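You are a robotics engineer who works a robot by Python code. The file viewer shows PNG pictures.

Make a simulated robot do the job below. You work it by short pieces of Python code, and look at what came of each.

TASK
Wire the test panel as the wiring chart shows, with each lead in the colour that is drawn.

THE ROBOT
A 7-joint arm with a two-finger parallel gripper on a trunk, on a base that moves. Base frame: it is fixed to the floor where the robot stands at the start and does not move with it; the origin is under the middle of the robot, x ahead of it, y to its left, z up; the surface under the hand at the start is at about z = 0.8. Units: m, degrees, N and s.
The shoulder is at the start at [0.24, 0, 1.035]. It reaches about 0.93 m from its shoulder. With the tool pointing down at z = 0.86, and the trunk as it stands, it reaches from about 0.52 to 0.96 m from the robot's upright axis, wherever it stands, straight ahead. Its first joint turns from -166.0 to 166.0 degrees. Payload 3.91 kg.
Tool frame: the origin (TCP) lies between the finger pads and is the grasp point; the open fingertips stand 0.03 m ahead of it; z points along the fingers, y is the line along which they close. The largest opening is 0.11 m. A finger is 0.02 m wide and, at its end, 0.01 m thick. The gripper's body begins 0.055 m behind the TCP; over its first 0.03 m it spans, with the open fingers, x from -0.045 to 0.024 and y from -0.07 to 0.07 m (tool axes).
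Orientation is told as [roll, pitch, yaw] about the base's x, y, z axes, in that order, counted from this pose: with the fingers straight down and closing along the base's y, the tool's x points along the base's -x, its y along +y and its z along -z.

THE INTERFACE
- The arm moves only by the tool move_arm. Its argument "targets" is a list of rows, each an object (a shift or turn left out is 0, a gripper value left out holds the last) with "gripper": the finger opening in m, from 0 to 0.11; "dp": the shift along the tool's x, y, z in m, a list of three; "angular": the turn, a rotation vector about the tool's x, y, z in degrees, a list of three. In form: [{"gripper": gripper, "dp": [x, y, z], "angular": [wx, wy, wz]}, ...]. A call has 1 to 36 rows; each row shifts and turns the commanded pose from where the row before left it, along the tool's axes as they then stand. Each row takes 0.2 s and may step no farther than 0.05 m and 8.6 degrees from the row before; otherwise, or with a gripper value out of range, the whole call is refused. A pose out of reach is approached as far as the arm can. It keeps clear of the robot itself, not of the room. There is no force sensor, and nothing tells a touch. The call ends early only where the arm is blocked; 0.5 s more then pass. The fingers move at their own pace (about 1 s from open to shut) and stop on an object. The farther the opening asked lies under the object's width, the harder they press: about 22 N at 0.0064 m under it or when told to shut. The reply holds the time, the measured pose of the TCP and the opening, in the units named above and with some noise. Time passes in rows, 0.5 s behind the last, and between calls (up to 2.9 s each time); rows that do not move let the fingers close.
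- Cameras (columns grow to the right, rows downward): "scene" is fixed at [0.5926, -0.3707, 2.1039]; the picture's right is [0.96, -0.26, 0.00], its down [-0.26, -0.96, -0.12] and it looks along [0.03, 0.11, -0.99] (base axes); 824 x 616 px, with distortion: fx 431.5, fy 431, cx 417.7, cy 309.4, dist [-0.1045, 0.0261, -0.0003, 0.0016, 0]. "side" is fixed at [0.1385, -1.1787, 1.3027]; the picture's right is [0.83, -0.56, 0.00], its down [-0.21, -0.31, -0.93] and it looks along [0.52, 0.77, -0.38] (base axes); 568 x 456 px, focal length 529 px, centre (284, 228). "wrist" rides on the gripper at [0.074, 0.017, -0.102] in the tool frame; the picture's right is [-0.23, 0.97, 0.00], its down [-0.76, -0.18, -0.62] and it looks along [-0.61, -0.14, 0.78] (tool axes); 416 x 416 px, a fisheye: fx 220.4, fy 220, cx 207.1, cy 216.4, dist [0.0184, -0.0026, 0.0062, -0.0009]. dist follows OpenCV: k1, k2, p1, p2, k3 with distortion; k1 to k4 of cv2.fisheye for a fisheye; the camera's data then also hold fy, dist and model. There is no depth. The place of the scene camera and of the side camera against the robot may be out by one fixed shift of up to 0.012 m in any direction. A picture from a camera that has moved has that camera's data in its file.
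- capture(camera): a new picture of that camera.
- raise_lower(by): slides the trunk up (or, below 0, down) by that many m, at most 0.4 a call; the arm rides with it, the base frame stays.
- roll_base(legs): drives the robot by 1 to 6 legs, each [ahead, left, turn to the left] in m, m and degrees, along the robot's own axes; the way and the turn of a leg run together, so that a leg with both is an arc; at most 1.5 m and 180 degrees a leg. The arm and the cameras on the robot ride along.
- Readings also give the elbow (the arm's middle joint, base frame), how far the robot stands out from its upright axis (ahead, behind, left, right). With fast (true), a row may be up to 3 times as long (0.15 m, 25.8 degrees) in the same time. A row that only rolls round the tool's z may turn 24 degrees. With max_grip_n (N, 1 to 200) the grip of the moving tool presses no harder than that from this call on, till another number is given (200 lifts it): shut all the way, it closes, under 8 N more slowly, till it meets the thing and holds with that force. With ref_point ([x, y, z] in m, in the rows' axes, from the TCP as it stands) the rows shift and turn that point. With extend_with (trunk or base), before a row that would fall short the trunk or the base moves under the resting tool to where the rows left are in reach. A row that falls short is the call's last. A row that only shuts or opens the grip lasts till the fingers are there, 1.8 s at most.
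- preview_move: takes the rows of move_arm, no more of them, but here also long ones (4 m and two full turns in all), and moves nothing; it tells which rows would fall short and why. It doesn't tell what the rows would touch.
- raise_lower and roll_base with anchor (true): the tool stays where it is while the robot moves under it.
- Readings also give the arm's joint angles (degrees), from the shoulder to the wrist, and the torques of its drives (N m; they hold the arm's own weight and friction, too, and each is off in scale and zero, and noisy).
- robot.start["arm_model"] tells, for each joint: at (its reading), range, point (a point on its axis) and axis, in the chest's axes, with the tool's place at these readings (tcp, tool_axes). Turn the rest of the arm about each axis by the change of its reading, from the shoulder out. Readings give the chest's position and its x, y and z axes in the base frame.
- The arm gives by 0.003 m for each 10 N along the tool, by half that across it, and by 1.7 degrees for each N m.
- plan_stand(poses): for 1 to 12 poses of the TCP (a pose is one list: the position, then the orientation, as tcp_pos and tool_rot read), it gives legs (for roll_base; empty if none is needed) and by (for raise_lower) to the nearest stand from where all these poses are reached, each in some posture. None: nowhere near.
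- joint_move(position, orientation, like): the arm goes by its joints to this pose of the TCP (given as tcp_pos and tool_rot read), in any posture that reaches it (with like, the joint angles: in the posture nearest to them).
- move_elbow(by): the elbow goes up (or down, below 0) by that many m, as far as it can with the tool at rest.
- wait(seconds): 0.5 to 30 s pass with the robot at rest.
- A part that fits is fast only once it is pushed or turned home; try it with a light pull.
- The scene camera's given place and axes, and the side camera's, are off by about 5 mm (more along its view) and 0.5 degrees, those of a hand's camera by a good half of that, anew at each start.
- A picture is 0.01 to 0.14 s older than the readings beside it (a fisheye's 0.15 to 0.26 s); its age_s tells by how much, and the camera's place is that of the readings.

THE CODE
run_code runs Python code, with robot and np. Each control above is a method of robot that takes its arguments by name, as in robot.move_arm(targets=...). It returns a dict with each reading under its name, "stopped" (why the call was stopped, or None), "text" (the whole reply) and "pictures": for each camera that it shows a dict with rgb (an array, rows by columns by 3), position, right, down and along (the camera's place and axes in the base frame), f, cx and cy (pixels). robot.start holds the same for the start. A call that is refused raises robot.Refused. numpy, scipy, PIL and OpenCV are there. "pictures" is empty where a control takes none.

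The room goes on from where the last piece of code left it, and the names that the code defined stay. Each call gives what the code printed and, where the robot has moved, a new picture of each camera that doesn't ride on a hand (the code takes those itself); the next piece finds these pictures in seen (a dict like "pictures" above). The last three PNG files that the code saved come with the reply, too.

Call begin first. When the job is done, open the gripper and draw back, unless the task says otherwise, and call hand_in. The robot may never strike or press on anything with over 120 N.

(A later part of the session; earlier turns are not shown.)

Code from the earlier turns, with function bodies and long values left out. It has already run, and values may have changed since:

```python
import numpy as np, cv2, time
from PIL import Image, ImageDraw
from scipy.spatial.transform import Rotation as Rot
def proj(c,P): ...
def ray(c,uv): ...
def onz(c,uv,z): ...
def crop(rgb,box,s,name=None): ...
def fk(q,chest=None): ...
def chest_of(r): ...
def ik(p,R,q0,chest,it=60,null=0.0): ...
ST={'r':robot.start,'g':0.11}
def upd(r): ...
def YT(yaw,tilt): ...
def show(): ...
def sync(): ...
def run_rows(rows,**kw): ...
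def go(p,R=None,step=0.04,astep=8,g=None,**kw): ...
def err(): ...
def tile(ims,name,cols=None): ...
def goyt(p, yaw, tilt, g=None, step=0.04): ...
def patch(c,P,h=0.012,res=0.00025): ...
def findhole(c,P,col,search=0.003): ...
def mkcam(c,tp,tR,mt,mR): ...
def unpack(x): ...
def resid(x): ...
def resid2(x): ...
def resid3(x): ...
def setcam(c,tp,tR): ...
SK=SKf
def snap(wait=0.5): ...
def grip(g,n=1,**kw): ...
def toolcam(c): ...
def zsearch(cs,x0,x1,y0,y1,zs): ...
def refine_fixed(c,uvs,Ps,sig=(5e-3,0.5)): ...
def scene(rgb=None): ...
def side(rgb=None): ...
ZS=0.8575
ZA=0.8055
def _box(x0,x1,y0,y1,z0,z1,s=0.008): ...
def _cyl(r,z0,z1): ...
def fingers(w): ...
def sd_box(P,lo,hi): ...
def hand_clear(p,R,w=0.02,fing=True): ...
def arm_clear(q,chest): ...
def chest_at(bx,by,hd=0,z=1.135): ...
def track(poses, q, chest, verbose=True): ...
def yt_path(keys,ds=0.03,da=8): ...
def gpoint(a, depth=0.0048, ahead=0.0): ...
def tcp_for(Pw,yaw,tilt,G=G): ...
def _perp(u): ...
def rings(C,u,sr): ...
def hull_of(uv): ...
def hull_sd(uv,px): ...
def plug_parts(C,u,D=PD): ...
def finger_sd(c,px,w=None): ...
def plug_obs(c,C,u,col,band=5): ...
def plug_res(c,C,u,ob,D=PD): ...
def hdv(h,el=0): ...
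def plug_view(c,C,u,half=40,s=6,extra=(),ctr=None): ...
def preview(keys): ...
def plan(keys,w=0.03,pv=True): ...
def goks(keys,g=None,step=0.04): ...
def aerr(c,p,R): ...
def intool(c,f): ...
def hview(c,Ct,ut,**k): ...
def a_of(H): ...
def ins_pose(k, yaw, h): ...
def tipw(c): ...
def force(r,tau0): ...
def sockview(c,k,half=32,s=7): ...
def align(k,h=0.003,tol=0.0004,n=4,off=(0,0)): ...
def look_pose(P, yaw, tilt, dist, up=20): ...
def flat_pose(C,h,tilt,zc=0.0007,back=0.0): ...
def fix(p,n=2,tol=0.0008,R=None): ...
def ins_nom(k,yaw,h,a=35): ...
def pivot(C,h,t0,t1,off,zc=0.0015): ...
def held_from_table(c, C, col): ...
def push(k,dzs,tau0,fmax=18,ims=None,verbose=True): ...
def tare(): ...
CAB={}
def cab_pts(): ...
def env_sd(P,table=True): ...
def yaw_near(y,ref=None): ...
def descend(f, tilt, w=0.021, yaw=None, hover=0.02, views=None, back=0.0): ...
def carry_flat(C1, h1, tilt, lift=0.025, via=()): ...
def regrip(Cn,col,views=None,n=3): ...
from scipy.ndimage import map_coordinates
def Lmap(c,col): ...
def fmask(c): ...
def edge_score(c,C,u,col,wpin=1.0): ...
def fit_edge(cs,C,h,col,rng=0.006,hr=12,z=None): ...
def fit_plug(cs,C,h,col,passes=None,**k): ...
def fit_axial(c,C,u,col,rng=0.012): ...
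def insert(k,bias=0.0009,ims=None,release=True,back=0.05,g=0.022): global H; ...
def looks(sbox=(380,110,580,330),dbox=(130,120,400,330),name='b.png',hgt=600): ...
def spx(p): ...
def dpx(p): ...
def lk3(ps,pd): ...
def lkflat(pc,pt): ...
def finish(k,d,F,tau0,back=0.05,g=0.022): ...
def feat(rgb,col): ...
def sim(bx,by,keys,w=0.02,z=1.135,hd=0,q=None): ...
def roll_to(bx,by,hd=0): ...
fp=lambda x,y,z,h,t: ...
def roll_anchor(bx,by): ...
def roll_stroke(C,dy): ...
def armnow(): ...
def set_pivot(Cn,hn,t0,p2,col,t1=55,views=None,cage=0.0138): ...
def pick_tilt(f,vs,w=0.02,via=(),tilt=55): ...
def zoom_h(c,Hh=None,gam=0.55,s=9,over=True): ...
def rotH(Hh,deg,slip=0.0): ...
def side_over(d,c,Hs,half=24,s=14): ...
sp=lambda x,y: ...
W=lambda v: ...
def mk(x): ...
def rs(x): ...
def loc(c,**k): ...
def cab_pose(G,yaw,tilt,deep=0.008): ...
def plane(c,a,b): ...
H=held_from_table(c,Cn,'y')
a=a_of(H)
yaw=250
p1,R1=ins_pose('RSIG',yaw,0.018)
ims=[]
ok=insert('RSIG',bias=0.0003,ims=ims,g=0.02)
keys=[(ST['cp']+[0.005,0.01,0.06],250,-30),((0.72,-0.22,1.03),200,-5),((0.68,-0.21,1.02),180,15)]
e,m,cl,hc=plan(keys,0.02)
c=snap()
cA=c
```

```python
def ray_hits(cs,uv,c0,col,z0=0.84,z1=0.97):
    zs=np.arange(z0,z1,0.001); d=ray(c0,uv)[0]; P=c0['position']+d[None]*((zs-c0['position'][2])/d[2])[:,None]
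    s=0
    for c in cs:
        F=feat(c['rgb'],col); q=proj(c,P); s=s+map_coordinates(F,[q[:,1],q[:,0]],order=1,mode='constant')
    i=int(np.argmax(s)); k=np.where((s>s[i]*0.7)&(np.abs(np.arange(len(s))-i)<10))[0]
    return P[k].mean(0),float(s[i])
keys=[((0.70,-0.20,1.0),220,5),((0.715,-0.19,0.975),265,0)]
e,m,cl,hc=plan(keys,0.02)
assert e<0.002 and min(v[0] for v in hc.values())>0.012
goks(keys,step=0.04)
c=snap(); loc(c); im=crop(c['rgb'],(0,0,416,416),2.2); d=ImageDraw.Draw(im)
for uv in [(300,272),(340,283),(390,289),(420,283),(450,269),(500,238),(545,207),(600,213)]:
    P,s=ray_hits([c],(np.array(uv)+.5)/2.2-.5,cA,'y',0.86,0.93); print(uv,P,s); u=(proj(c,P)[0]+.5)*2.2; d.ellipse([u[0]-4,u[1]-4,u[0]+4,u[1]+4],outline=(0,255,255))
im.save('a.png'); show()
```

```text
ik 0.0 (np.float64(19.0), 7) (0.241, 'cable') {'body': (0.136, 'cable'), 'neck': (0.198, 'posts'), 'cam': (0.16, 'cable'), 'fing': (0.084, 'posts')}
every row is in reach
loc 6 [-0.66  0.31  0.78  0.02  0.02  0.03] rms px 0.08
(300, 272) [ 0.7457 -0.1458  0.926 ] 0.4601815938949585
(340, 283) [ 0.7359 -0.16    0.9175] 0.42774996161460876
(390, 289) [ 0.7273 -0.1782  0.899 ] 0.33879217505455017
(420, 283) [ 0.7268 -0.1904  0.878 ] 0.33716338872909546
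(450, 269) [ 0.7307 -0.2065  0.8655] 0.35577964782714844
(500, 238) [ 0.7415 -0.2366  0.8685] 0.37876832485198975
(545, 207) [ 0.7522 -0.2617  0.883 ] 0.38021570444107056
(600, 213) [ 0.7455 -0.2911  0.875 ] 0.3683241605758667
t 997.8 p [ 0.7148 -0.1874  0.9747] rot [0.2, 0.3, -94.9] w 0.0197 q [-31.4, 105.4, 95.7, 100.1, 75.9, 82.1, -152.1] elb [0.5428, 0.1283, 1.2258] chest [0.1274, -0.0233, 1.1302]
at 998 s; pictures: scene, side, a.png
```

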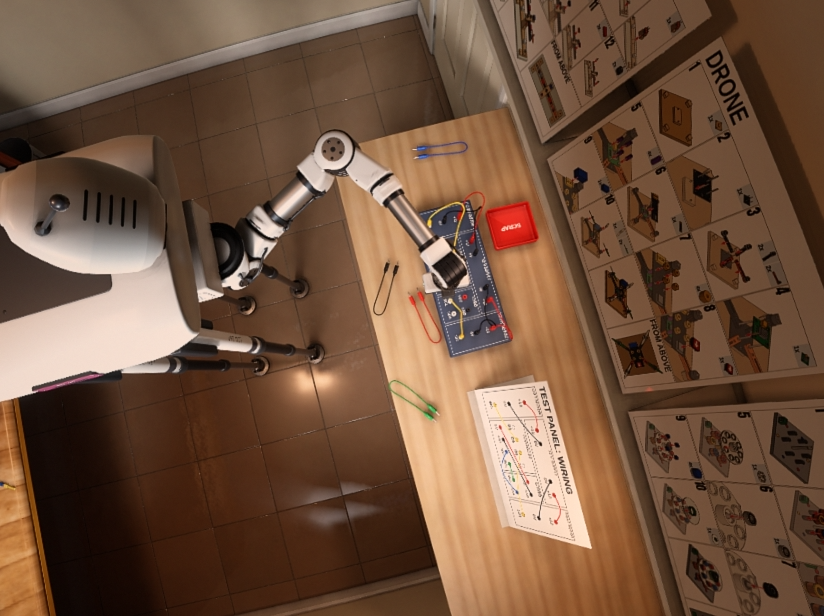

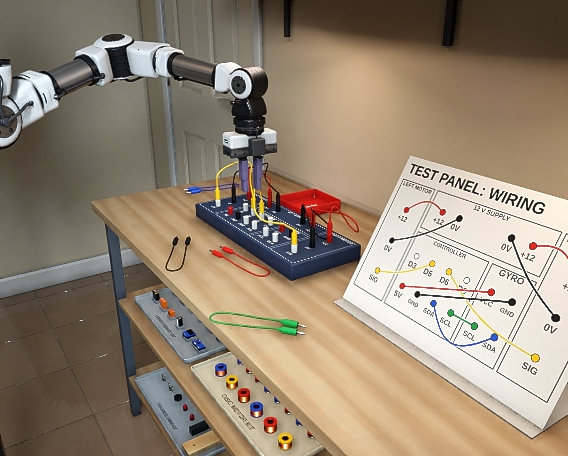

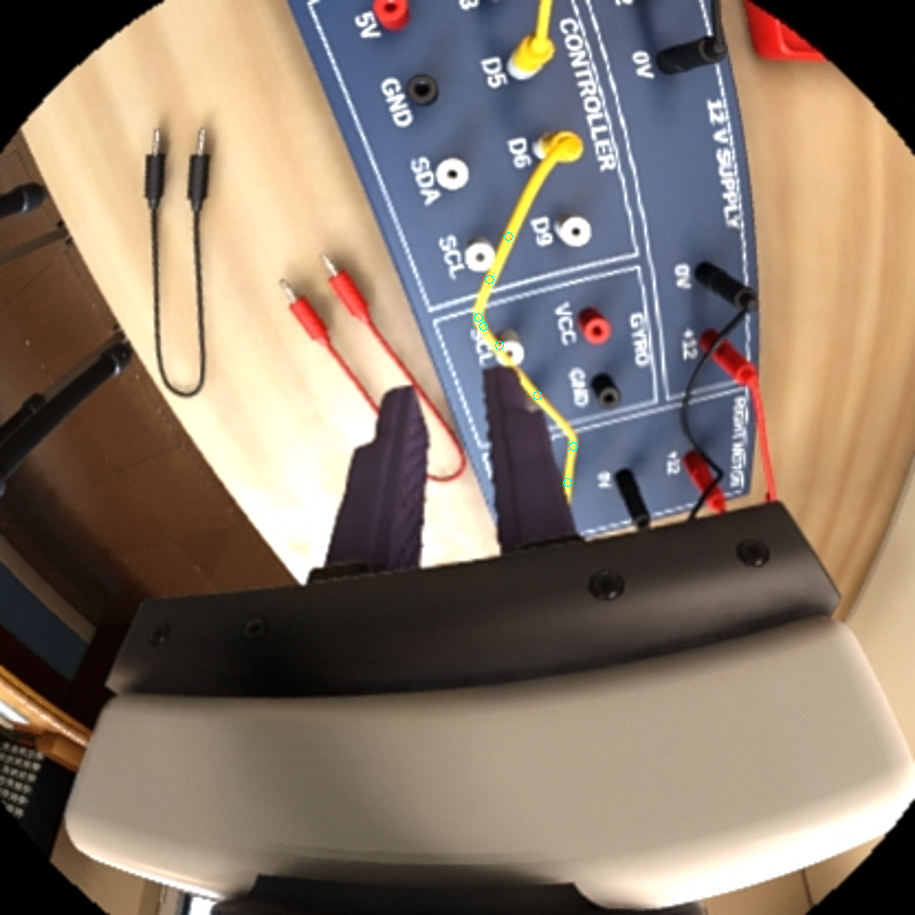

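```python
G=np.array([0.727,-0.191,0.877]); R=YT(270,0); p=G+[0,0,0.03-0.006]
p2=np.array([0.764,-0.191,p[2]])
keys=[(p+[0,0,0.04],270,0),(p,270,0),(p2+[0,0,0.005],270,0),(p2+[0,0,-0.024],270,0)]
e,m,cl,hc=plan(keys,0.016)
assert e<0.002 and min(v[0] for v in hc.values())>0.004
goks(keys[:2],g=0.016,step=0.02); c=snap(); v=[crop(c['rgb'],(100,60,316,276),2)]
grip(0.0,max_grip_n=8); c=snap(); print(c['w'])
go(p2+[0.006,0,0.005],step=0.01); c=snap(); v.append(crop(c['rgb'],(100,60,316,276),2))
go(p2+[0,0,-0.024],step=0.008); c=snap(); v.append(crop(c['rgb'],(100,60,316,276),2))
tile(v,'a.png'); looks((330,130,560,400),(150,130,390,300))
```

```text
ik 0.0 (np.float64(14.8), 7) (0.14, 'posts') {'body': (0.039, 'cable'), 'neck': (0.097, 'posts'), 'cam': (0.07, 'cable'), 'fing': (0.007, 'panel')}
every row is in reach
0.0027
at 1005 s; pictures: scene, side, a.png, b.png
```

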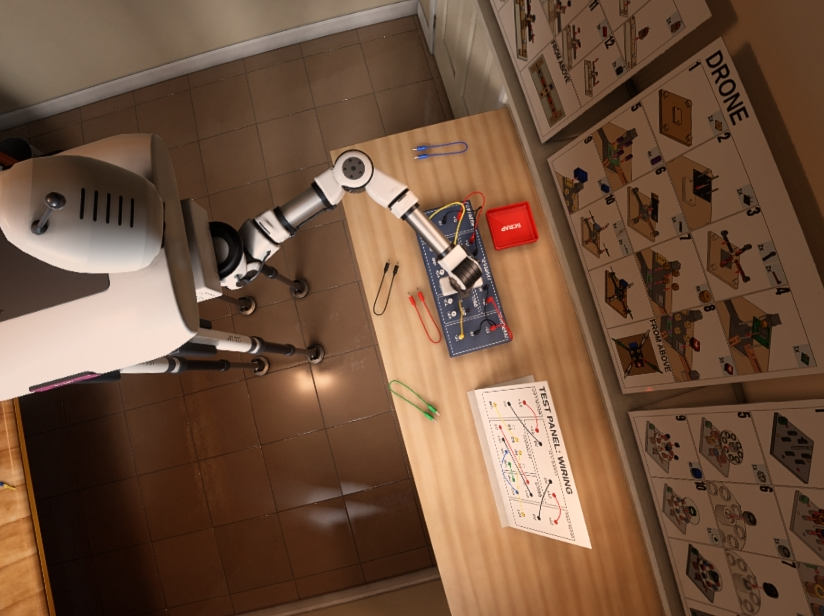

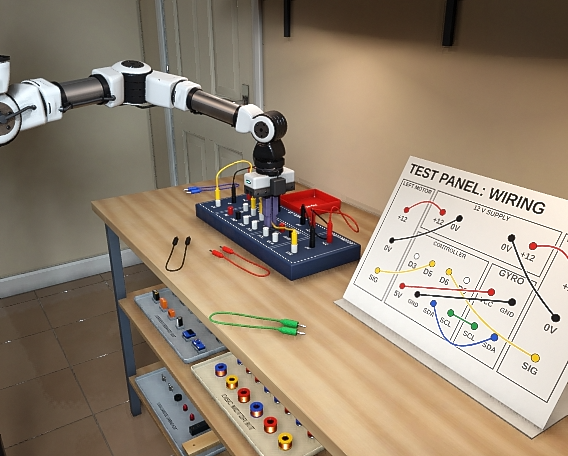

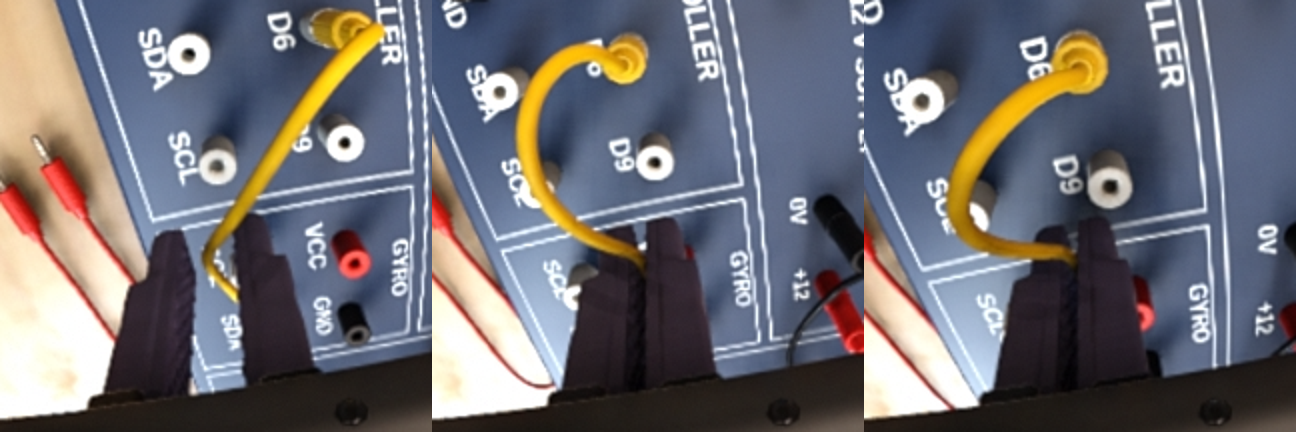

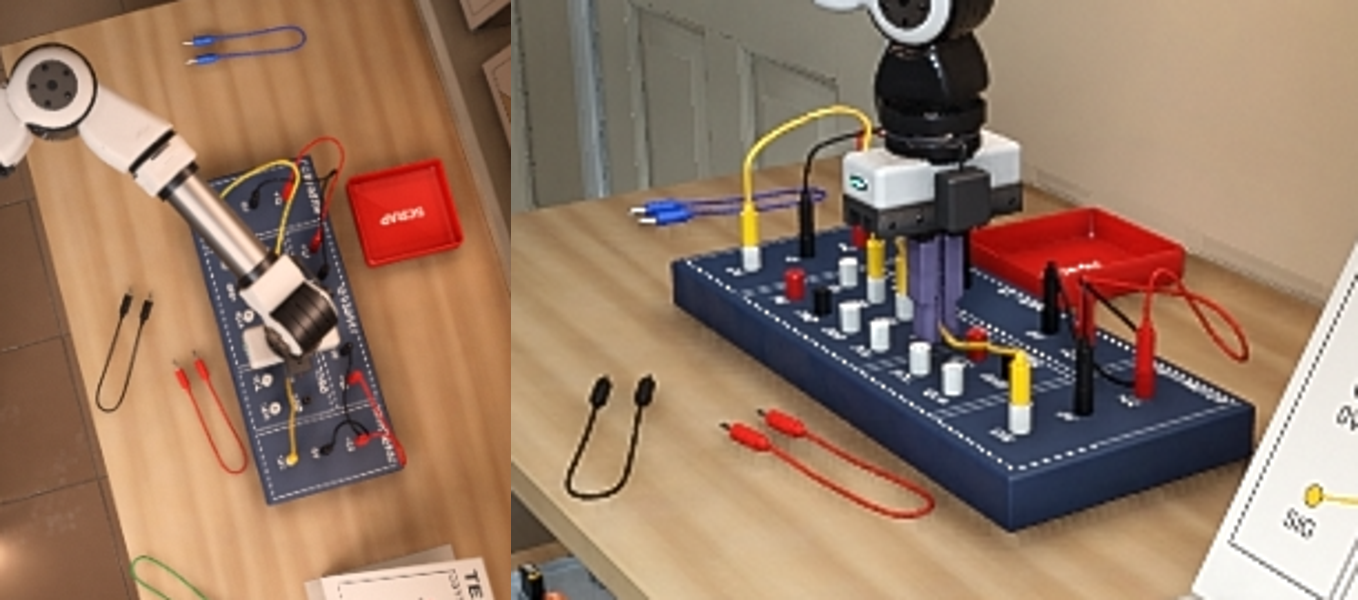

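```python
keys=[(p2+[0,0,0.003],270,0),(p2+[0.012,0,0.012],235,0),(p2+[0.02,0,0.012],195,0)]
e,m,cl,hc=plan(keys,0.004)
assert e<0.002 and min(v[0] for v in hc.values())>0.004
goks(keys,step=0.01); c=snap(); v=[crop(c['rgb'],(40,20,376,356),1.5)]
tile(v,'a.png'); looks((330,130,560,400),(150,130,390,300))
```

```text
ik 0.0 (np.float64(20.3), 7) (0.166, 'posts') {'body': (0.065, 'cable'), 'neck': (0.124, 'posts'), 'cam': (0.092, 'cable'), 'fing': (0.018, 'posts')}
every row is in reach
at 1010 s; pictures: scene, side, a.png, b.png
```

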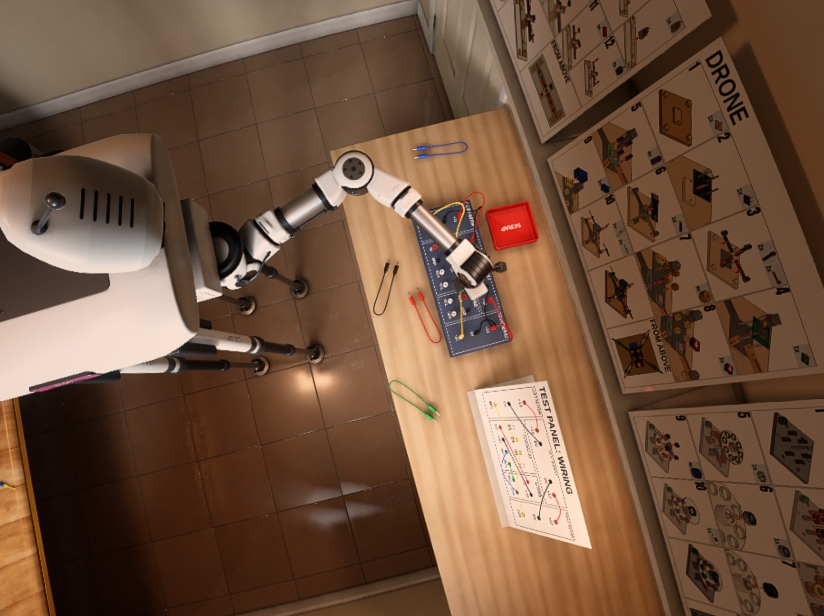

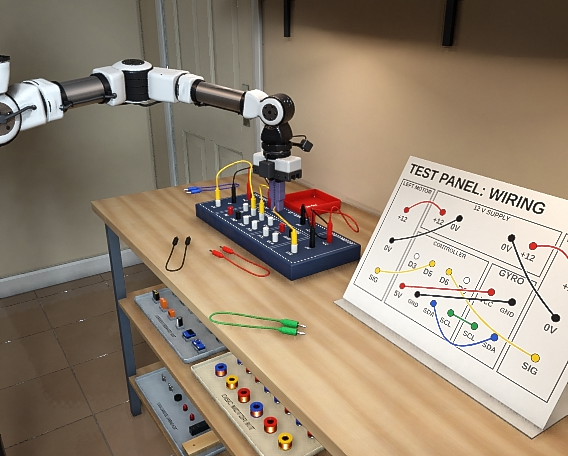

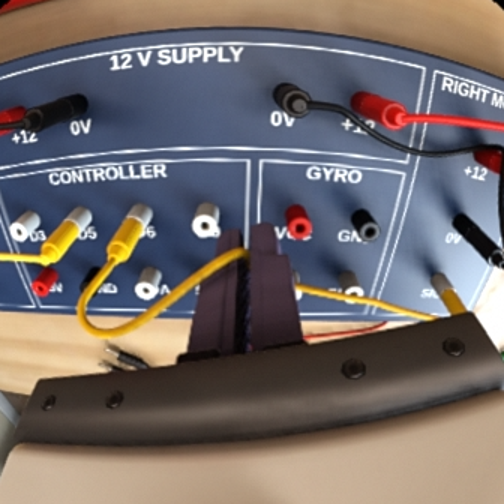

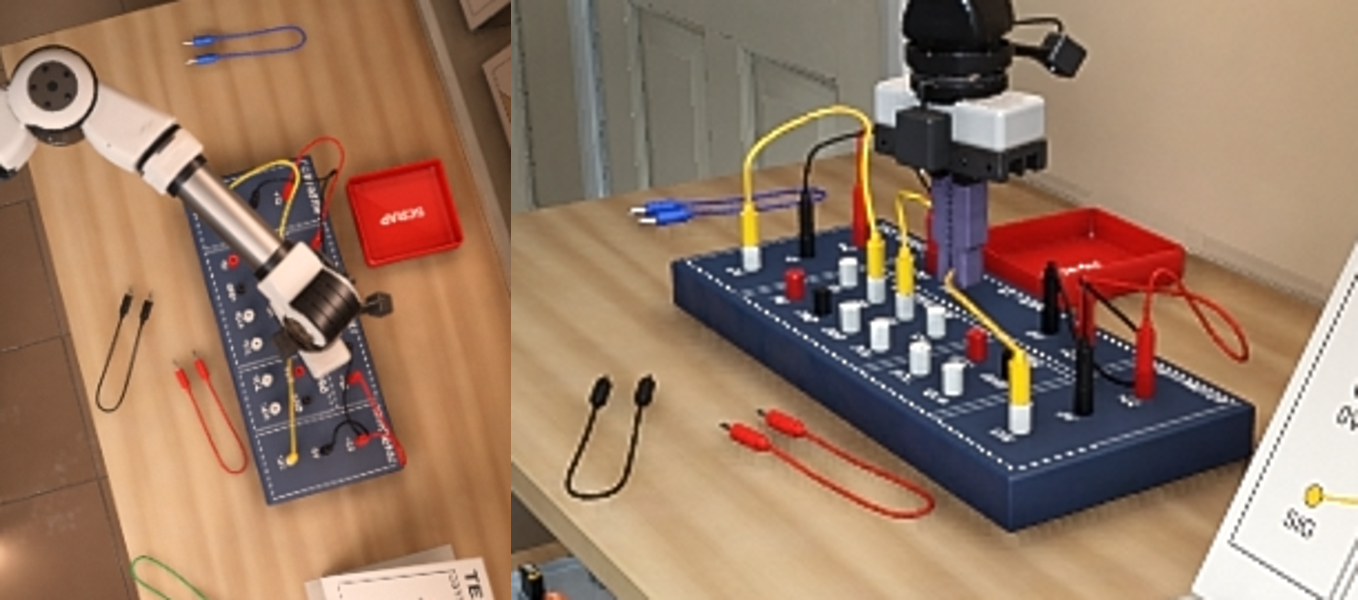

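```python
q=np.array([0.762,-0.192,p2[2]])
keys=[(q+[0.006,0,0.004],215,0),(q+[0,0,-0.008],235,0),(q+[0,0,-0.024],240,0)]
e,m,cl,hc=plan(keys,0.008)
assert e<0.002 and min(v[0] for v in hc.values())>0.003
goks(keys,step=0.008); grip(0.008,max_grip_n=200)
go(ST['cp']+[0,0,0.02],step=0.01); go(ST['cp']+[0,0,0.05],g=0.016,step=0.02)
goks([((0.70,-0.20,1.0),200,10)],step=0.04)
c=snap(); loc(c); crop(c['rgb'],(0,0,416,300),2.2).save('a.png'); looks((330,130,560,400),(150,130,390,300))
```

```text
ik 0.0 (np.float64(30.2), 2) (0.141, 'posts') {'body': (0.039, 'cable'), 'neck': (0.098, 'posts'), 'cam': (0.077, 'posts'), 'fing': (0.007, 'posts')}
every row is in reach
loc 10 [ 0.16 -0.14  0.23  0.02 -0.02 -0.06] rms px 0.09
at 1017 s; pictures: scene, side, a.png, b.png
```

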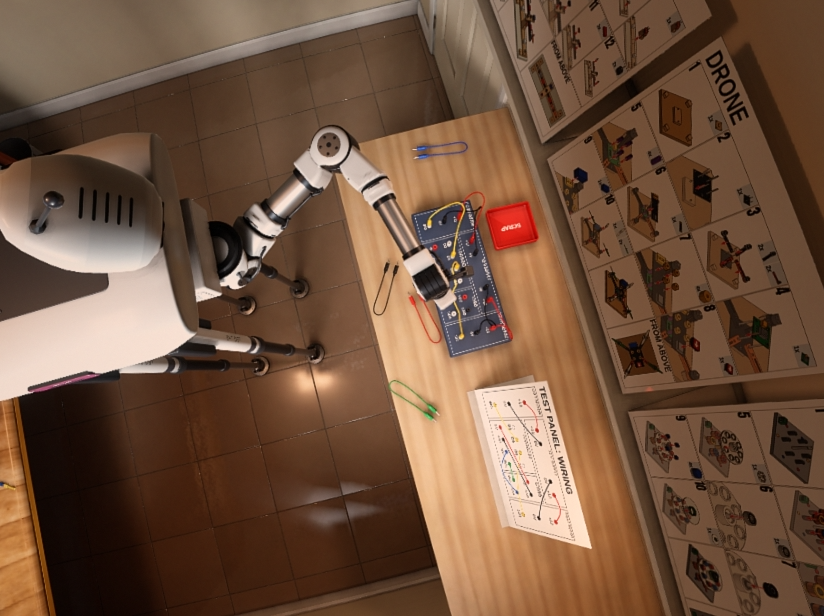

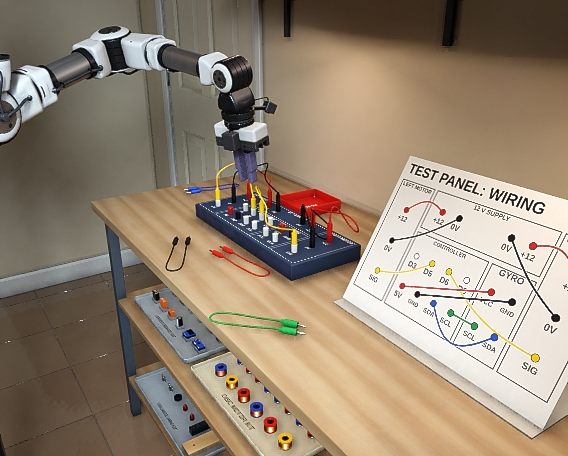

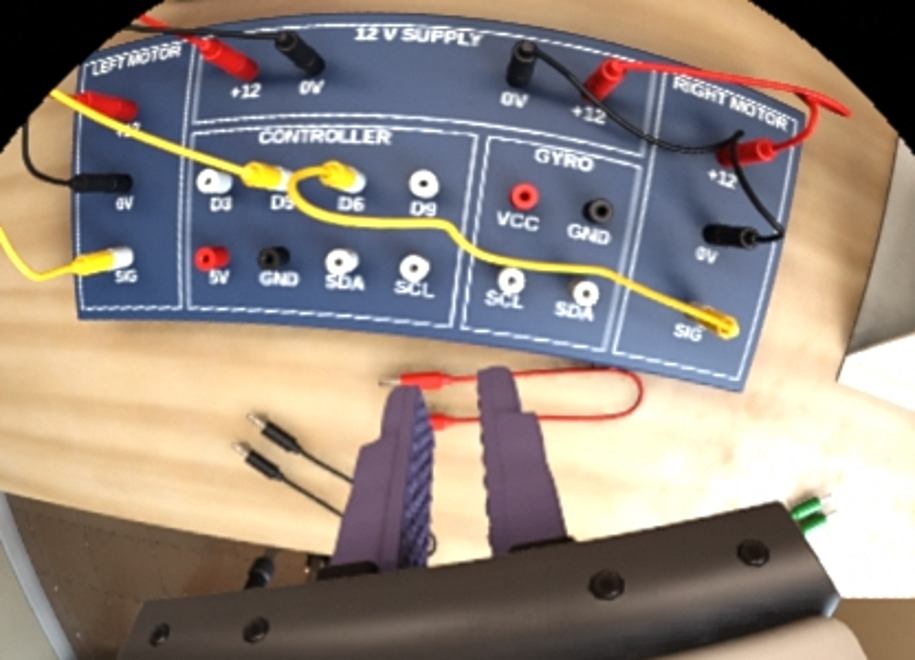

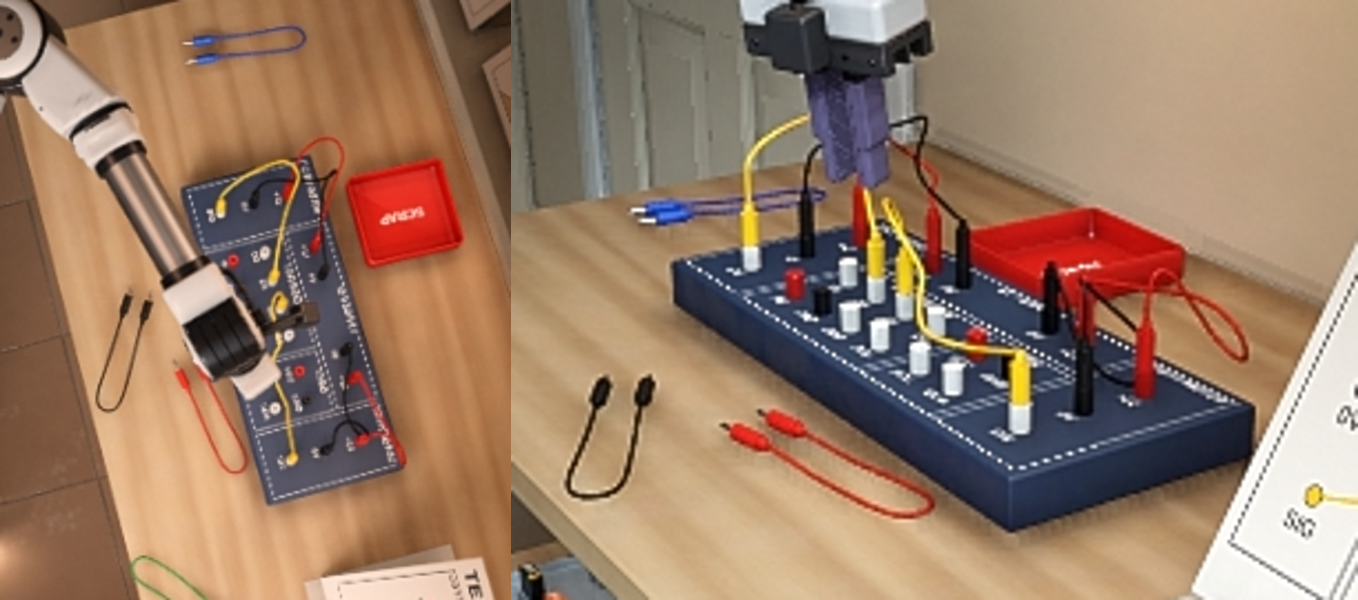

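```python
CAB['y2']=[[0.779,-0.1255,0.895],[0.765,-0.115,0.93],[0.757,-0.15,0.91],[0.757,-0.185,0.87],[0.744,-0.216,0.852],[0.752,-0.265,0.87],[0.736,-0.328,0.895]]
FP={}
for nm,a_,b_,col in (('k1',(277,434),(252,414),'k'),('k2',(262,463),(236,443),'k')):
    P=onz(c,(np.array([a_,b_])+.5)/2.2-.5,ZA); h0=np.degrees(np.arctan2(*(P[1]-P[0])[[1,0]])); f=fit_plug([c],P[0],h0,col,rng=0.004); FP[nm]=f; print(nm,P[0],h0,f['C'],f['h'],f['rms'])
print(robot.start.get('extent'), [k for k in ST['r'].keys()]); print(ST['r']['text'])
f=FP['k1']; p,R=flat_pose(f['C'],f['h'],55); yw=f['h']+180
keys=[(p+[0,0,0.12],yw,30),(p+[0,0,0.03],yw,55),(p,yw,55)]
for bx in (-0.2,-0.1,-0.02):
    for by in (-0.65,-0.5,-0.35,-0.2):
        sim(bx,by,keys,0.021)
```

```text
k1 [ 0.6037 -0.0689  0.8055] 54.32044240287809 [ 0.6018 -0.0705  0.8055] 59.24990553585312 -0.6256922602653503
k2 [ 0.5776 -0.0549  0.8055] 55.19685667390242 [ 0.5761 -0.0549  0.8055] 59.270673854562276 -0.5521389609575271
None ['stopped', 'text', 'clock', 'tcp_pos', 'tool_rot', 'width', 'joint angles', 'joint torques', 'elbow', 'trunk travel left (down, up)', 'robot x, y, heading', 'stands out', 'chest position', 'chest axes', 'pictures']
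clock: 1017.4
tcp_pos: [0.6997, -0.1954, 1.0001]
tool_rot: [0.2, 9.9, -159.9]
width: 0.0165
joint angles: [-31.9, 106.4, 92.5, 108.1, 85.2, 83.5, -96.3]
joint torques: [0.08, 15.9, -9.65, -2.67, 0.18, 0.05, 0.0]
elbow: [0.5391, 0.1278, 1.2395]
trunk travel left (down, up): [-0.654, 0.028]
robot x, y, heading: [-0.0128, -0.0247, -0.2]
stands out: [0.791, 0.34, 0.34, 0.34]
chest position: [0.1269, -0.0236, 1.1379]
chest axes: [[1.0, -0.0011, -0.0001], [0.0011, 1.0, 0.0], [0.0001, 0.0, 1.0]]
(-0.2, -0.65) 0.0 (np.float64(15.9), 5) (0.084, 'table') {'body': (0.021, 'table'), 'neck': (0.053, 'table'), 'cam': (0.131, 'panel'), 'fing': (0.067, 'panel')}
(-0.2, -0.5) 0.0 (np.float64(10.8), 5) (0.084, 'table') {'body': (0.021, 'table'), 'neck': (0.053, 'table'), 'cam': (0.131, 'panel'), 'fing': (0.067, 'panel')}
(-0.2, -0.35) 0.0 (np.float64(14.4), 5) (0.084, 'table') {'body': (0.021, 'table'), 'neck': (0.053, 'table'), 'cam': (0.131, 'panel'), 'fing': (0.067, 'panel')}
(-0.2, -0.2) 0.0 (np.float64(20.2), 6) (0.084, 'table') {'body': (0.021, 'table'), 'neck': (0.053, 'table'), 'cam': (0.131, 'panel'), 'fing': (0.067, 'panel')}
(-0.1, -0.65) 0.0 (np.float64(6.8), 5) (0.084, 'table') {'body': (0.021, 'table'), 'neck': (0.053, 'table'), 'cam': (0.131, 'panel'), 'fing': (0.067, 'panel')}
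(-0.1, -0.5) 0.0 (np.float64(3.3), 5) (0.084, 'table') {'body': (0.021, 'table'), 'neck': (0.053, 'table'), 'cam': (0.131, 'panel'), 'fing': (0.067, 'panel')}
(-0.1, -0.35) 0.0 (np.float64(8.2), 5) (0.084, 'table') {'body': (0.021, 'table'), 'neck': (0.053, 'table'), 'cam': (0.131, 'panel'), 'fing': (0.067, 'panel')}
(-0.1, -0.2) 0.0 (np.float64(12.8), 6) (0.084, 'table') {'body': (0.021, 'table'), 'neck': (0.053, 'table'), 'cam': (0.131, 'panel'), 'fing': (0.067, 'panel')}
(-0.02, -0.65) 0.0 (np.float64(2.3), 5) (0.084, 'table') {'body': (0.021, 'table'), 'neck': (0.053, 'table'), 'cam': (0.131, 'panel'), 'fing': (0.067, 'panel')}
(-0.02, -0.5) 0.0143 (np.float64(0.0), 5) (0.084, 'table') {'body': (0.021, 'table'), 'neck': (0.053, 'table'), 'cam': (0.131, 'panel'), 'fing': (0.067, 'panel')}
(-0.02, -0.35) 0.0 (np.float64(1.7), 5) (0.084, 'table') {'body': (0.021, 'table'), 'neck': (0.053, 'table'), 'cam': (0.131, 'panel'), 'fing': (0.067, 'panel')}
(-0.02, -0.2) 0.0 (np.float64(6.8), 6) (0.084, 'table') {'body': (0.021, 'table'), 'neck': (0.053, 'table'), 'cam': (0.131, 'panel'), 'fing': (0.067, 'panel')}
at 1017 s; pictures: none, as the robot has not moved
```

```python
sc=robot.capture(camera='scene')['pictures']['scene']
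print(onz(sc,[(5,410),(25,500),(42,600)],0.9), onz(sc,[(15,400),(55,605)],0.0))
qf=np.array(ST['r']['joint angles']); qf[4]-=180; qf[5]*=-1; qf[6]+=180; print(qf, fk(qf,chest_of(ST['r']))[0], np.degrees(Rot.from_matrix(fk(qf,chest_of(ST['r']))[1]@ST['cR'].T).magnitude()))
def simq(bx,by,keys,q,w=0.02,z=1.135):
    ch=chest_at(bx,by,0,z); p,R=keys[0][0],YT(*keys[0][1:]); q,e0=ik(np.array(p,float),R,q,ch,it=80,null=0.3)
    ps=yt_path(keys); e,m,cl,qs=track(ps,q,ch); hc={}
    for p,R in ps:
        for k_,v_ in hand_clear(p,R,w).items(): hc[k_]=min(hc.get(k_,(9,'')),v_)
    print((bx,by),round(e0,4),e,m,cl,hc); return qs
Hs=dict(H)
def ins_key(k,yaw,a_,h):
    Ct,u=gpoint(a_); R=YT(yaw,-a_); return (np.array([SK[k][0],SK[k][1],ZS+h])-R@(Ct+u*0.029),yaw,-a_)
f=FP['k1']; p,R=flat_pose(f['C'],f['h'],55); yw=f['h']+180
kb=[((0.62,-0.2,1.0),240,10),(p+[0,0,0.12],yw,30),(p+[0,0,0.03],yw,55),(p,yw,55),(p+[0,0,0.1],yw,40),((0.65,-0.1,0.97),300,0),ins_key('CGND',360,35,0.03),ins_key('CGND',360,35,-0.022)]
p,R=flat_pose(np.array([0.626,-0.178,ZA]),100,35); yw=280
kr=[((0.62,-0.2,1.0),240,10),(p+[0,0,0.12],yw,30),(p,yw,35),(p+[0,0,0.1],yw,25),((0.65,-0.1,0.97),330,-10),ins_key('C5V',370,55,0.03),ins_key('C5V',370,55,-0.022)]
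for bx in (-0.2,-0.1,-0.02):
    for by in (-0.35,-0.2,-0.05):
        qs=simq(bx,by,kb,qf); qs=simq(bx,by,kr,qf)
```

```text
[[-0.6463 -0.202   0.9   ]
 [-0.6314 -0.4747  0.9   ]
 [-0.6368 -0.7625  0.9   ]] [[-1.5061 -0.0389  0.    ]
 [-1.4933 -1.0942  0.    ]]
[-31.9 106.4  92.5 108.1 -94.8 -83.5  83.7] [ 0.6992 -0.1966  0.9993] 0.21939312168735814
(-0.2, -0.35) 0.0 0.0 (np.float64(20.5), 6) (0.084, 'table') {'body': (0.021, 'table'), 'neck': (0.053, 'table'), 'cam': (0.105, 'table'), 'fing': (0.004, 'posts')}
(-0.2, -0.35) 0.0 0.0 (np.float64(15.0), 6) (0.076, 'cable') {'body': (0.01, 'panel'), 'neck': (0.064, 'panel'), 'cam': (0.051, 'table'), 'fing': (0.003, 'posts')}
(-0.2, -0.2) 0.0 0.0 (np.float64(16.4), 6) (0.084, 'table') {'body': (0.021, 'table'), 'neck': (0.053, 'table'), 'cam': (0.105, 'table'), 'fing': (0.004, 'posts')}
(-0.2, -0.2) 0.0 0.0 (np.float64(12.2), 6) (0.076, 'cable') {'body': (0.01, 'panel'), 'neck': (0.064, 'panel'), 'cam': (0.051, 'table'), 'fing': (0.003, 'posts')}
(-0.2, -0.05) 0.0 0.0 (np.float64(12.7), 6) (0.084, 'table') {'body': (0.021, 'table'), 'neck': (0.053, 'table'), 'cam': (0.105, 'table'), 'fing': (0.004, 'posts')}
(-0.2, -0.05) 0.0 0.0 (np.float64(9.0), 6) (0.076, 'cable') {'body': (0.01, 'panel'), 'neck': (0.064, 'panel'), 'cam': (0.051, 'table'), 'fing': (0.003, 'posts')}
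(-0.1, -0.35) 0.0 0.0 (np.float64(21.6), 6) (0.084, 'table') {'body': (0.021, 'table'), 'neck': (0.053, 'table'), 'cam': (0.105, 'table'), 'fing': (0.004, 'posts')}
(-0.1, -0.35) 0.0 0.0 (np.float64(15.6), 6) (0.076, 'cable') {'body': (0.01, 'panel'), 'neck': (0.064, 'panel'), 'cam': (0.051, 'table'), 'fing': (0.003, 'posts')}
(-0.1, -0.2) 0.0 0.0 (np.float64(12.1), 6) (0.084, 'table') {'body': (0.021, 'table'), 'neck': (0.053, 'table'), 'cam': (0.105, 'table'), 'fing': (0.004, 'posts')}
(-0.1, -0.2) 0.0 0.0 (np.float64(13.3), 6) (0.076, 'cable') {'body': (0.01, 'panel'), 'neck': (0.064, 'panel'), 'cam': (0.051, 'table'), 'fing': (0.003, 'posts')}
(-0.1, -0.05) 0.0 0.0 (np.float64(10.5), 6) (0.084, 'table') {'body': (0.021, 'table'), 'neck': (0.053, 'table'), 'cam': (0.105, 'table'), 'fing': (0.004, 'posts')}
(-0.1, -0.05) 0.0 0.0 (np.float64(11.0), 6) (0.076, 'cable') {'body': (0.01, 'panel'), 'neck': (0.064, 'panel'), 'cam': (0.051, 'table'), 'fing': (0.003, 'posts')}
(-0.02, -0.35) 0.0 0.0 (np.float64(12.3), 4) (0.084, 'table') {'body': (0.021, 'table'), 'neck': (0.053, 'table'), 'cam': (0.105, 'table'), 'fing': (0.004, 'posts')}
(-0.02, -0.35) 0.0 0.0 (np.float64(15.9), 6) (0.076, 'cable') {'body': (0.01, 'panel'), 'neck': (0.064, 'panel'), 'cam': (0.051, 'table'), 'fing': (0.003, 'posts')}
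(-0.02, -0.2) 0.0 0.0 (np.float64(6.4), 4) (0.084, 'table') {'body': (0.021, 'table'), 'neck': (0.053, 'table'), 'cam': (0.105, 'table'), 'fing': (0.004, 'posts')}
(-0.02, -0.2) 0.0 0.0 (np.float64(13.8), 6) (0.076, 'cable') {'body': (0.01, 'panel'), 'neck': (0.064, 'panel'), 'cam': (0.051, 'table'), 'fing': (0.003, 'posts')}
(-0.02, -0.05) 0.0 0.0 (np.float64(9.5), 6) (0.084, 'table') {'body': (0.021, 'table'), 'neck': (0.053, 'table'), 'cam': (0.105, 'table'), 'fing': (0.004, 'posts')}
(-0.02, -0.05) 0.0 0.0 (np.float64(11.0), 4) (0.076, 'cable') {'body': (0.01, 'panel'), 'neck': (0.064, 'panel'), 'cam': (0.051, 'table'), 'fing': (0.003, 'posts')}
at 1017 s; pictures: none, as the robot has not moved
```

```python
keys=[((0.68,-0.15,1.08),180,20),((0.68,-0.10,1.12),150,55)]
e,m,cl,hc=plan(keys,0.02); assert e<0.002
goks(keys,step=0.045); roll_to(-0.1,-0.35); show()
q=np.array(ST['r']['joint angles']); qf=q.copy(); qf[4]-=180; qf[5]*=-1; qf[6]+=180; print(q,qf)
ch=chest_of(ST['r'])
for t in np.linspace(0,1,7):
    p,R,_,_=fk(q*(1-t)+qf*t,ch); print(p.round(3),hand_clear(p,R))
```

```text
ik 0.0 (np.float64(8.9), 4) (0.26, 'cable') {'body': (0.165, 'cable'), 'neck': (0.218, 'cable'), 'cam': (0.201, 'cable'), 'fing': (0.095, 'cable')}
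every row is in reach
[-0.0936, -0.3501, -0.0] [0.0429, -0.3492, 1.1413] [0.728, 0.34, 0.392, 0.34]
t 1023.4 p [ 0.5955 -0.4216  1.1217] rot [0.1, 55.2, 150.2] w 0.0165 q [-71.0, 92.8, 72.2, 138.3, 112.4, 57.8, -47.4] elb [0.2937, -0.0184, 1.1684] chest [0.0429, -0.3492, 1.1413]
[-71.   92.8  72.2 138.3 112.4  57.8 -47.4] [-71.   92.8  72.2 138.3 -67.6 -57.8 132.6]
[ 0.596 -0.421  1.122] {'body': (0.275, 'cable'), 'neck': (0.34, 'cable'), 'cam': (0.358, 'chart'), 'fing': (0.241, 'chart')}
[ 0.53  -0.499  1.141] {'body': (0.297, 'cable'), 'neck': (0.354, 'table'), 'cam': (0.41, 'chart'), 'fing': (0.308, 'chart')}
[ 0.498 -0.535  1.209] {'body': (0.343, 'chart'), 'neck': (0.381, 'table'), 'cam': (0.455, 'chart'), 'fing': (0.376, 'chart')}
[ 0.522 -0.526  1.273] {'body': (0.349, 'chart'), 'neck': (0.398, 'chart'), 'cam': (0.466, 'chart'), 'fing': (0.389, 'chart')}
[ 0.58 -0.49  1.28] {'body': (0.322, 'chart'), 'neck': (0.38, 'chart'), 'cam': (0.446, 'chart'), 'fing': (0.339, 'chart')}
[ 0.62  -0.45   1.218] {'body': (0.294, 'chart'), 'neck': (0.356, 'cable'), 'cam': (0.405, 'chart'), 'fing': (0.269, 'chart')}
[ 0.596 -0.421  1.122] {'body': (0.275, 'cable'), 'neck': (0.34, 'cable'), 'cam': (0.358, 'chart'), 'fing': (0.241, 'chart')}
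at 1023 s; pictures: scene, side
```

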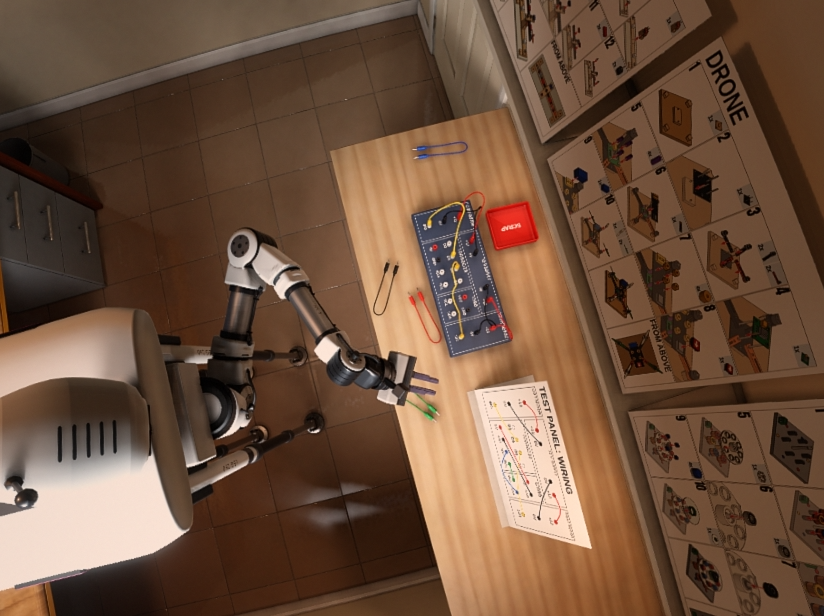

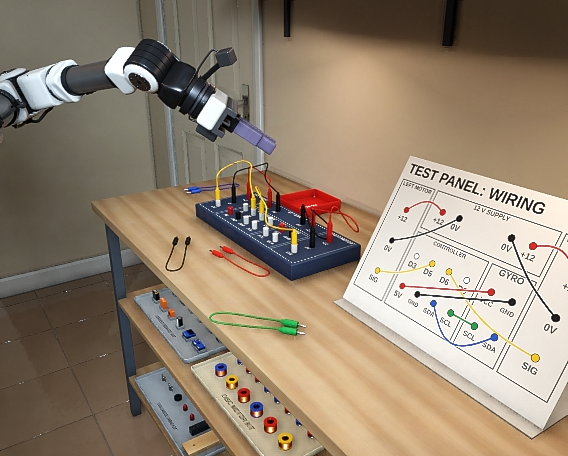

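```python
r=ST['r']
try:
    upd(robot.joint_move(position=list(map(float,r['tcp_pos'])),orientation=list(map(float,r['tool_rot'])),like=[float(x) for x in qf]))
except Exception as ex: print('refused',ex)
sync(); show()
if ST['r']['joint angles'][5]<0:
    keys=[((0.62,-0.35,1.05),200,30),((0.62,-0.24,0.93),275,15)]
    e,m,cl,hc=plan(keys,0.02); assert e<0.002
    goks(keys,g=0.021,step=0.04); c=snap(); loc(c); crop(c['rgb'],(0,0,416,300),2.2).save('a.png'); show()
```

```text
t 1028.0 p [ 0.595  -0.4218  1.1217] rot [-0.2, 55.2, 150.0] w 0.0165 q [-70.9, 92.7, 71.8, 138.2, -67.9, -58.1, 133.0] elb [0.2922, -0.0215, 1.1657] chest [0.0427, -0.3495, 1.1391]
ik 0.0 (np.float64(9.0), 4) (0.195, 'chart') {'body': (0.092, 'cable'), 'neck': (0.156, 'cable'), 'cam': (0.165, 'cable'), 'fing': (0.078, 'panel')}
every row is in reach
loc 7 [-0.07  0.57 -1.01 -0.    0.04  0.03] rms px 0.08
t 1032.6 p [ 0.6202 -0.2417  0.9311] rot [0.0, 14.7, -85.1] w 0.0218 q [-59.9, 93.3, 93.7, 106.9, -83.0, -97.1, 38.5] elb [0.3525, -0.0588, 1.1561] chest [0.0434, -0.3501, 1.1356]
at 1033 s; pictures: scene, side, a.png
```

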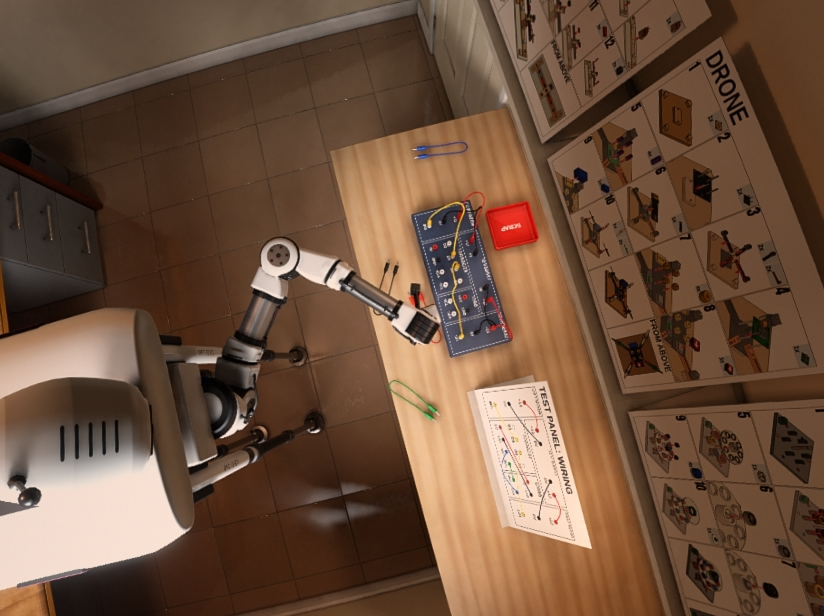

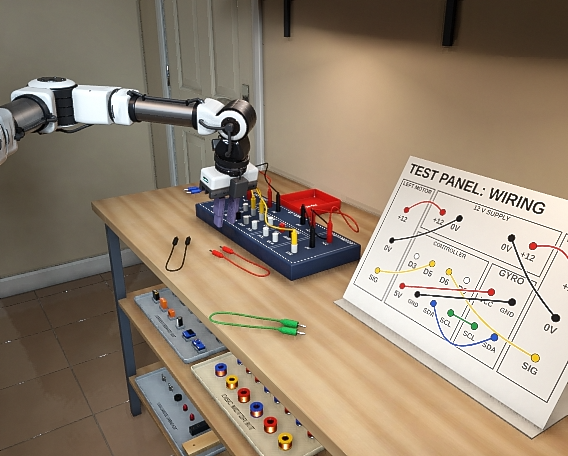

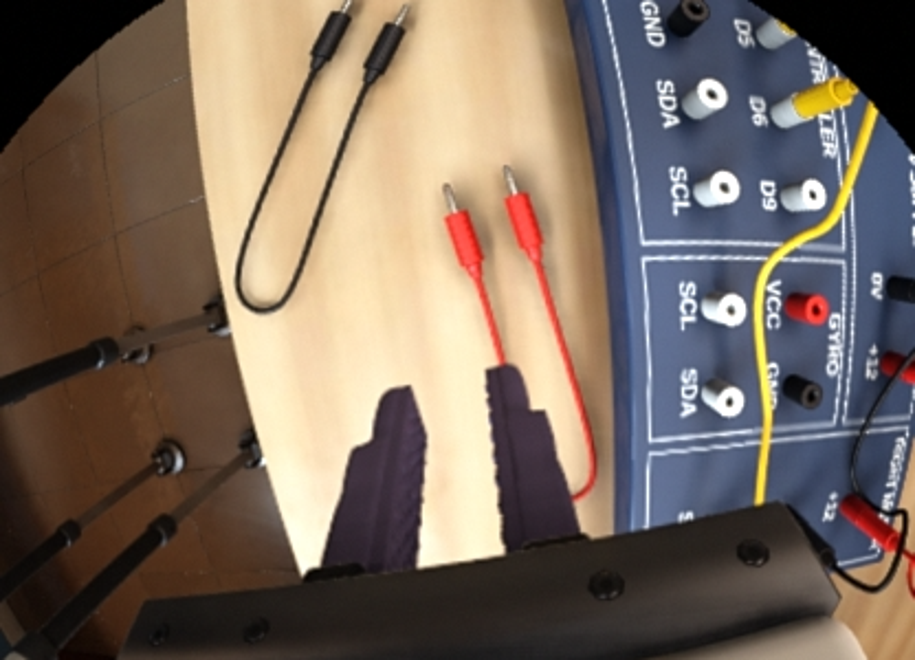

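```python
for nm,a_,b_,col in (('r1',(524,222),(508,166),'r'),('r2',(463,238),(448,184),'r')):
    P=onz(c,(np.array([a_,b_])+.5)/2.2-.5,ZA); h0=np.degrees(np.arctan2(*(P[1]-P[0])[[1,0]])); f=fit_plug([c],P[0],h0,col,rng=0.004); FP[nm]=f; print(nm,P[0],h0,f['C'],f['h'],f['rms'])
f=FP['r1']; vs=[plug_view(c,f['C'],f['u'])]
p,R=flat_pose(f['C'],f['h'],18); yw=f['h']+180
Cn=np.array([0.648,-0.135,ZA]); hn=50
p2,R2=flat_pose(Cn,hn,18); p3,R3=flat_pose(Cn,hn,55)
e,m,cl,hc=plan([(p+[0,0,0.03],yw,18),(p,yw,18),(p2+[0,0,0.01],hn+180,18),(p2,hn+180,18),(p3,hn+180,55)],0.021)
assert e<0.002 and min(v[0] for v in hc.values())>0.006
goks([(p+[0,0,0.03],yw,18)],g=0.021,step=0.03)
f,c=descend(f,18,views=vs); grip(0.0); c=snap(); print('w',c['w']); vs.append(plug_view(c,f['C'],f['u']))
tile(vs,'a.png')
```

```text
r1 [ 0.6556 -0.1726  0.8055] 97.67095218210507 [ 0.6555 -0.1722  0.8055] 99.66730964904026 -0.7286955314874649
r2 [ 0.6256 -0.177   0.8055] 96.8229293825319 [ 0.6261 -0.1775  0.8055] 99.97052425349705 -0.6382579958438873
ik 0.0 (np.float64(22.3), 6) (0.084, 'table') {'body': (0.013, 'posts'), 'neck': (0.053, 'table'), 'cam': (0.06, 'cable'), 'fing': (0.009, 'panel')}
every row is in reach
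hover fit [ 0.6551 -0.173   0.8055] 99.7 -0.87
corner z 0.8007 err [-0.6  0.8 -0. ]
w 0.0106
at 1039 s; pictures: scene, side, a.png
```

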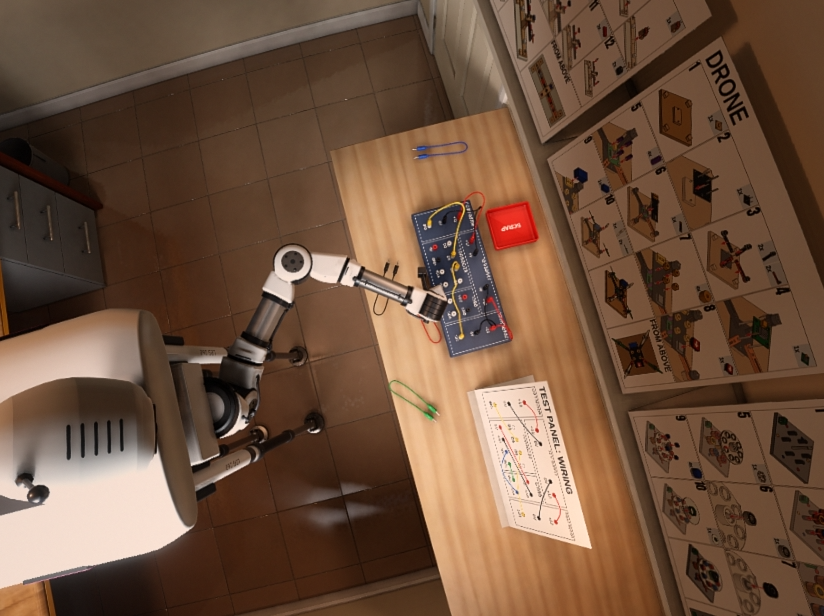

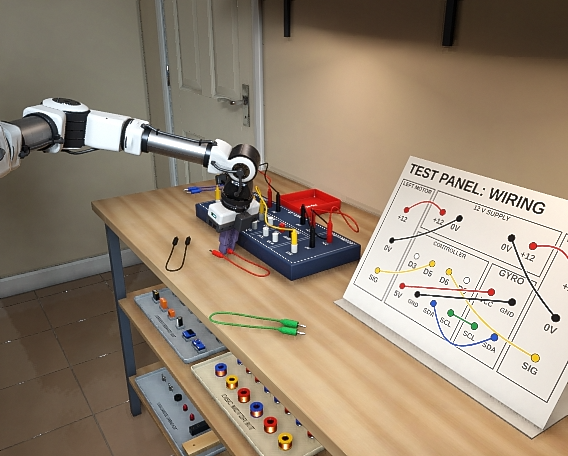

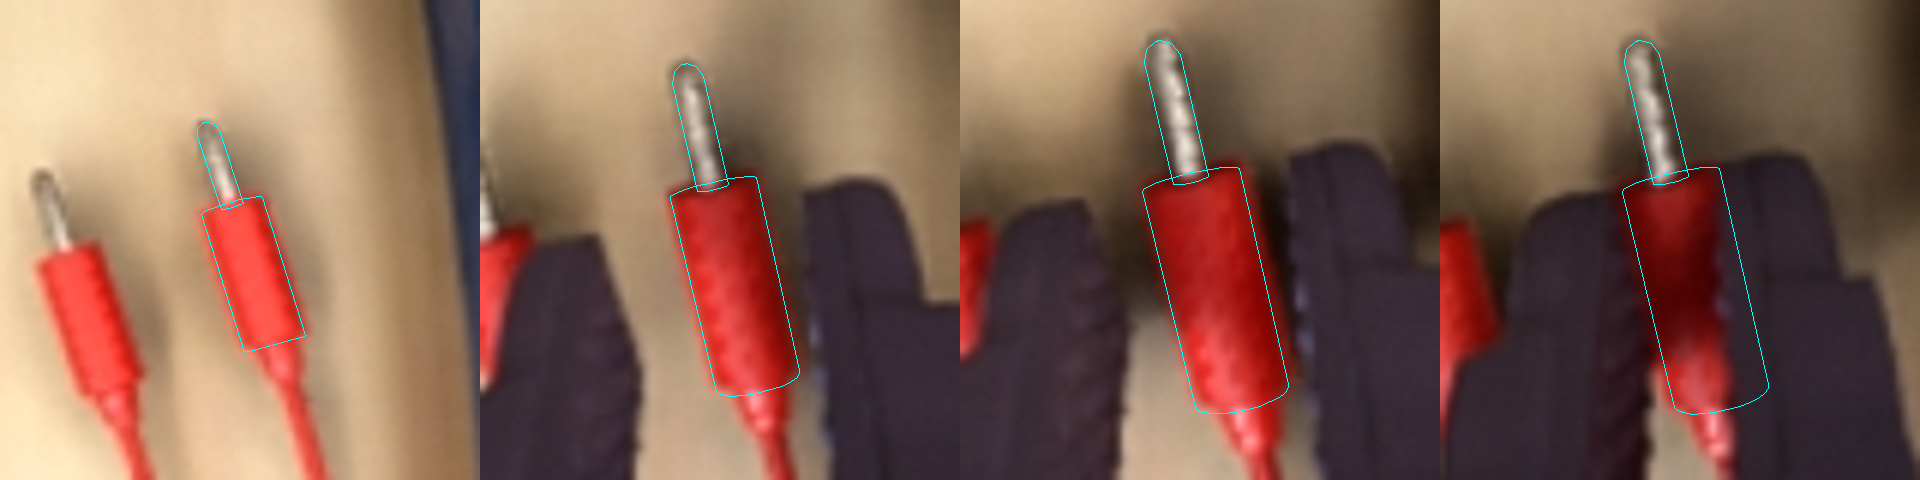

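```python
vs=[]; Cn=np.array([0.654,-0.128,ZA]); hn=58
keys,p2=carry_flat(Cn,hn,18,lift=0.012); p3,R3=flat_pose(Cn,hn,55)
e,m,cl,hc=plan(keys+[(p2,hn+180,18),(p3,hn+180,55)],0.0142)
assert e<0.002 and min(v[0] for v in hc.values())>0.008
goks(keys,step=0.015)
H=set_pivot(Cn,hn,18,p2,'r',views=vs); show()
tile(vs,'a.png'); looks((330,130,560,400),(150,130,390,300))
```

```text
ik 0.0 (np.float64(19.2), 6) (0.084, 'table') {'body': (0.018, 'panel'), 'neck': (0.053, 'table'), 'cam': (0.057, 'cable'), 'fing': (0.014, 'panel')}
every row is in reach
arm (0.131, 'panel') [0.3229, -0.0379, 1.1409]
arm (0.085, 'table')
axial -4.8 q 0.45 Ct [-0.0075  0.      0.0239] depth 5.6 ahead -3.5
w 0.0106
axial -0.6 q 0.39 Ct [-0.0058 -0.      0.0263] depth 5.6 ahead -0.7
w 0.0104
t 1052.4 p [ 0.64   -0.1462  0.825 ] rot [0.4, 54.9, -121.7] w 0.0104 q [-59.5, 91.9, 122.1, 112.9, -29.7, -89.9, 52.0] elb [0.3521, -0.0522, 1.128] chest [0.0435, -0.3492, 1.1381]
at 1052 s; pictures: scene, side, a.png, b.png
```

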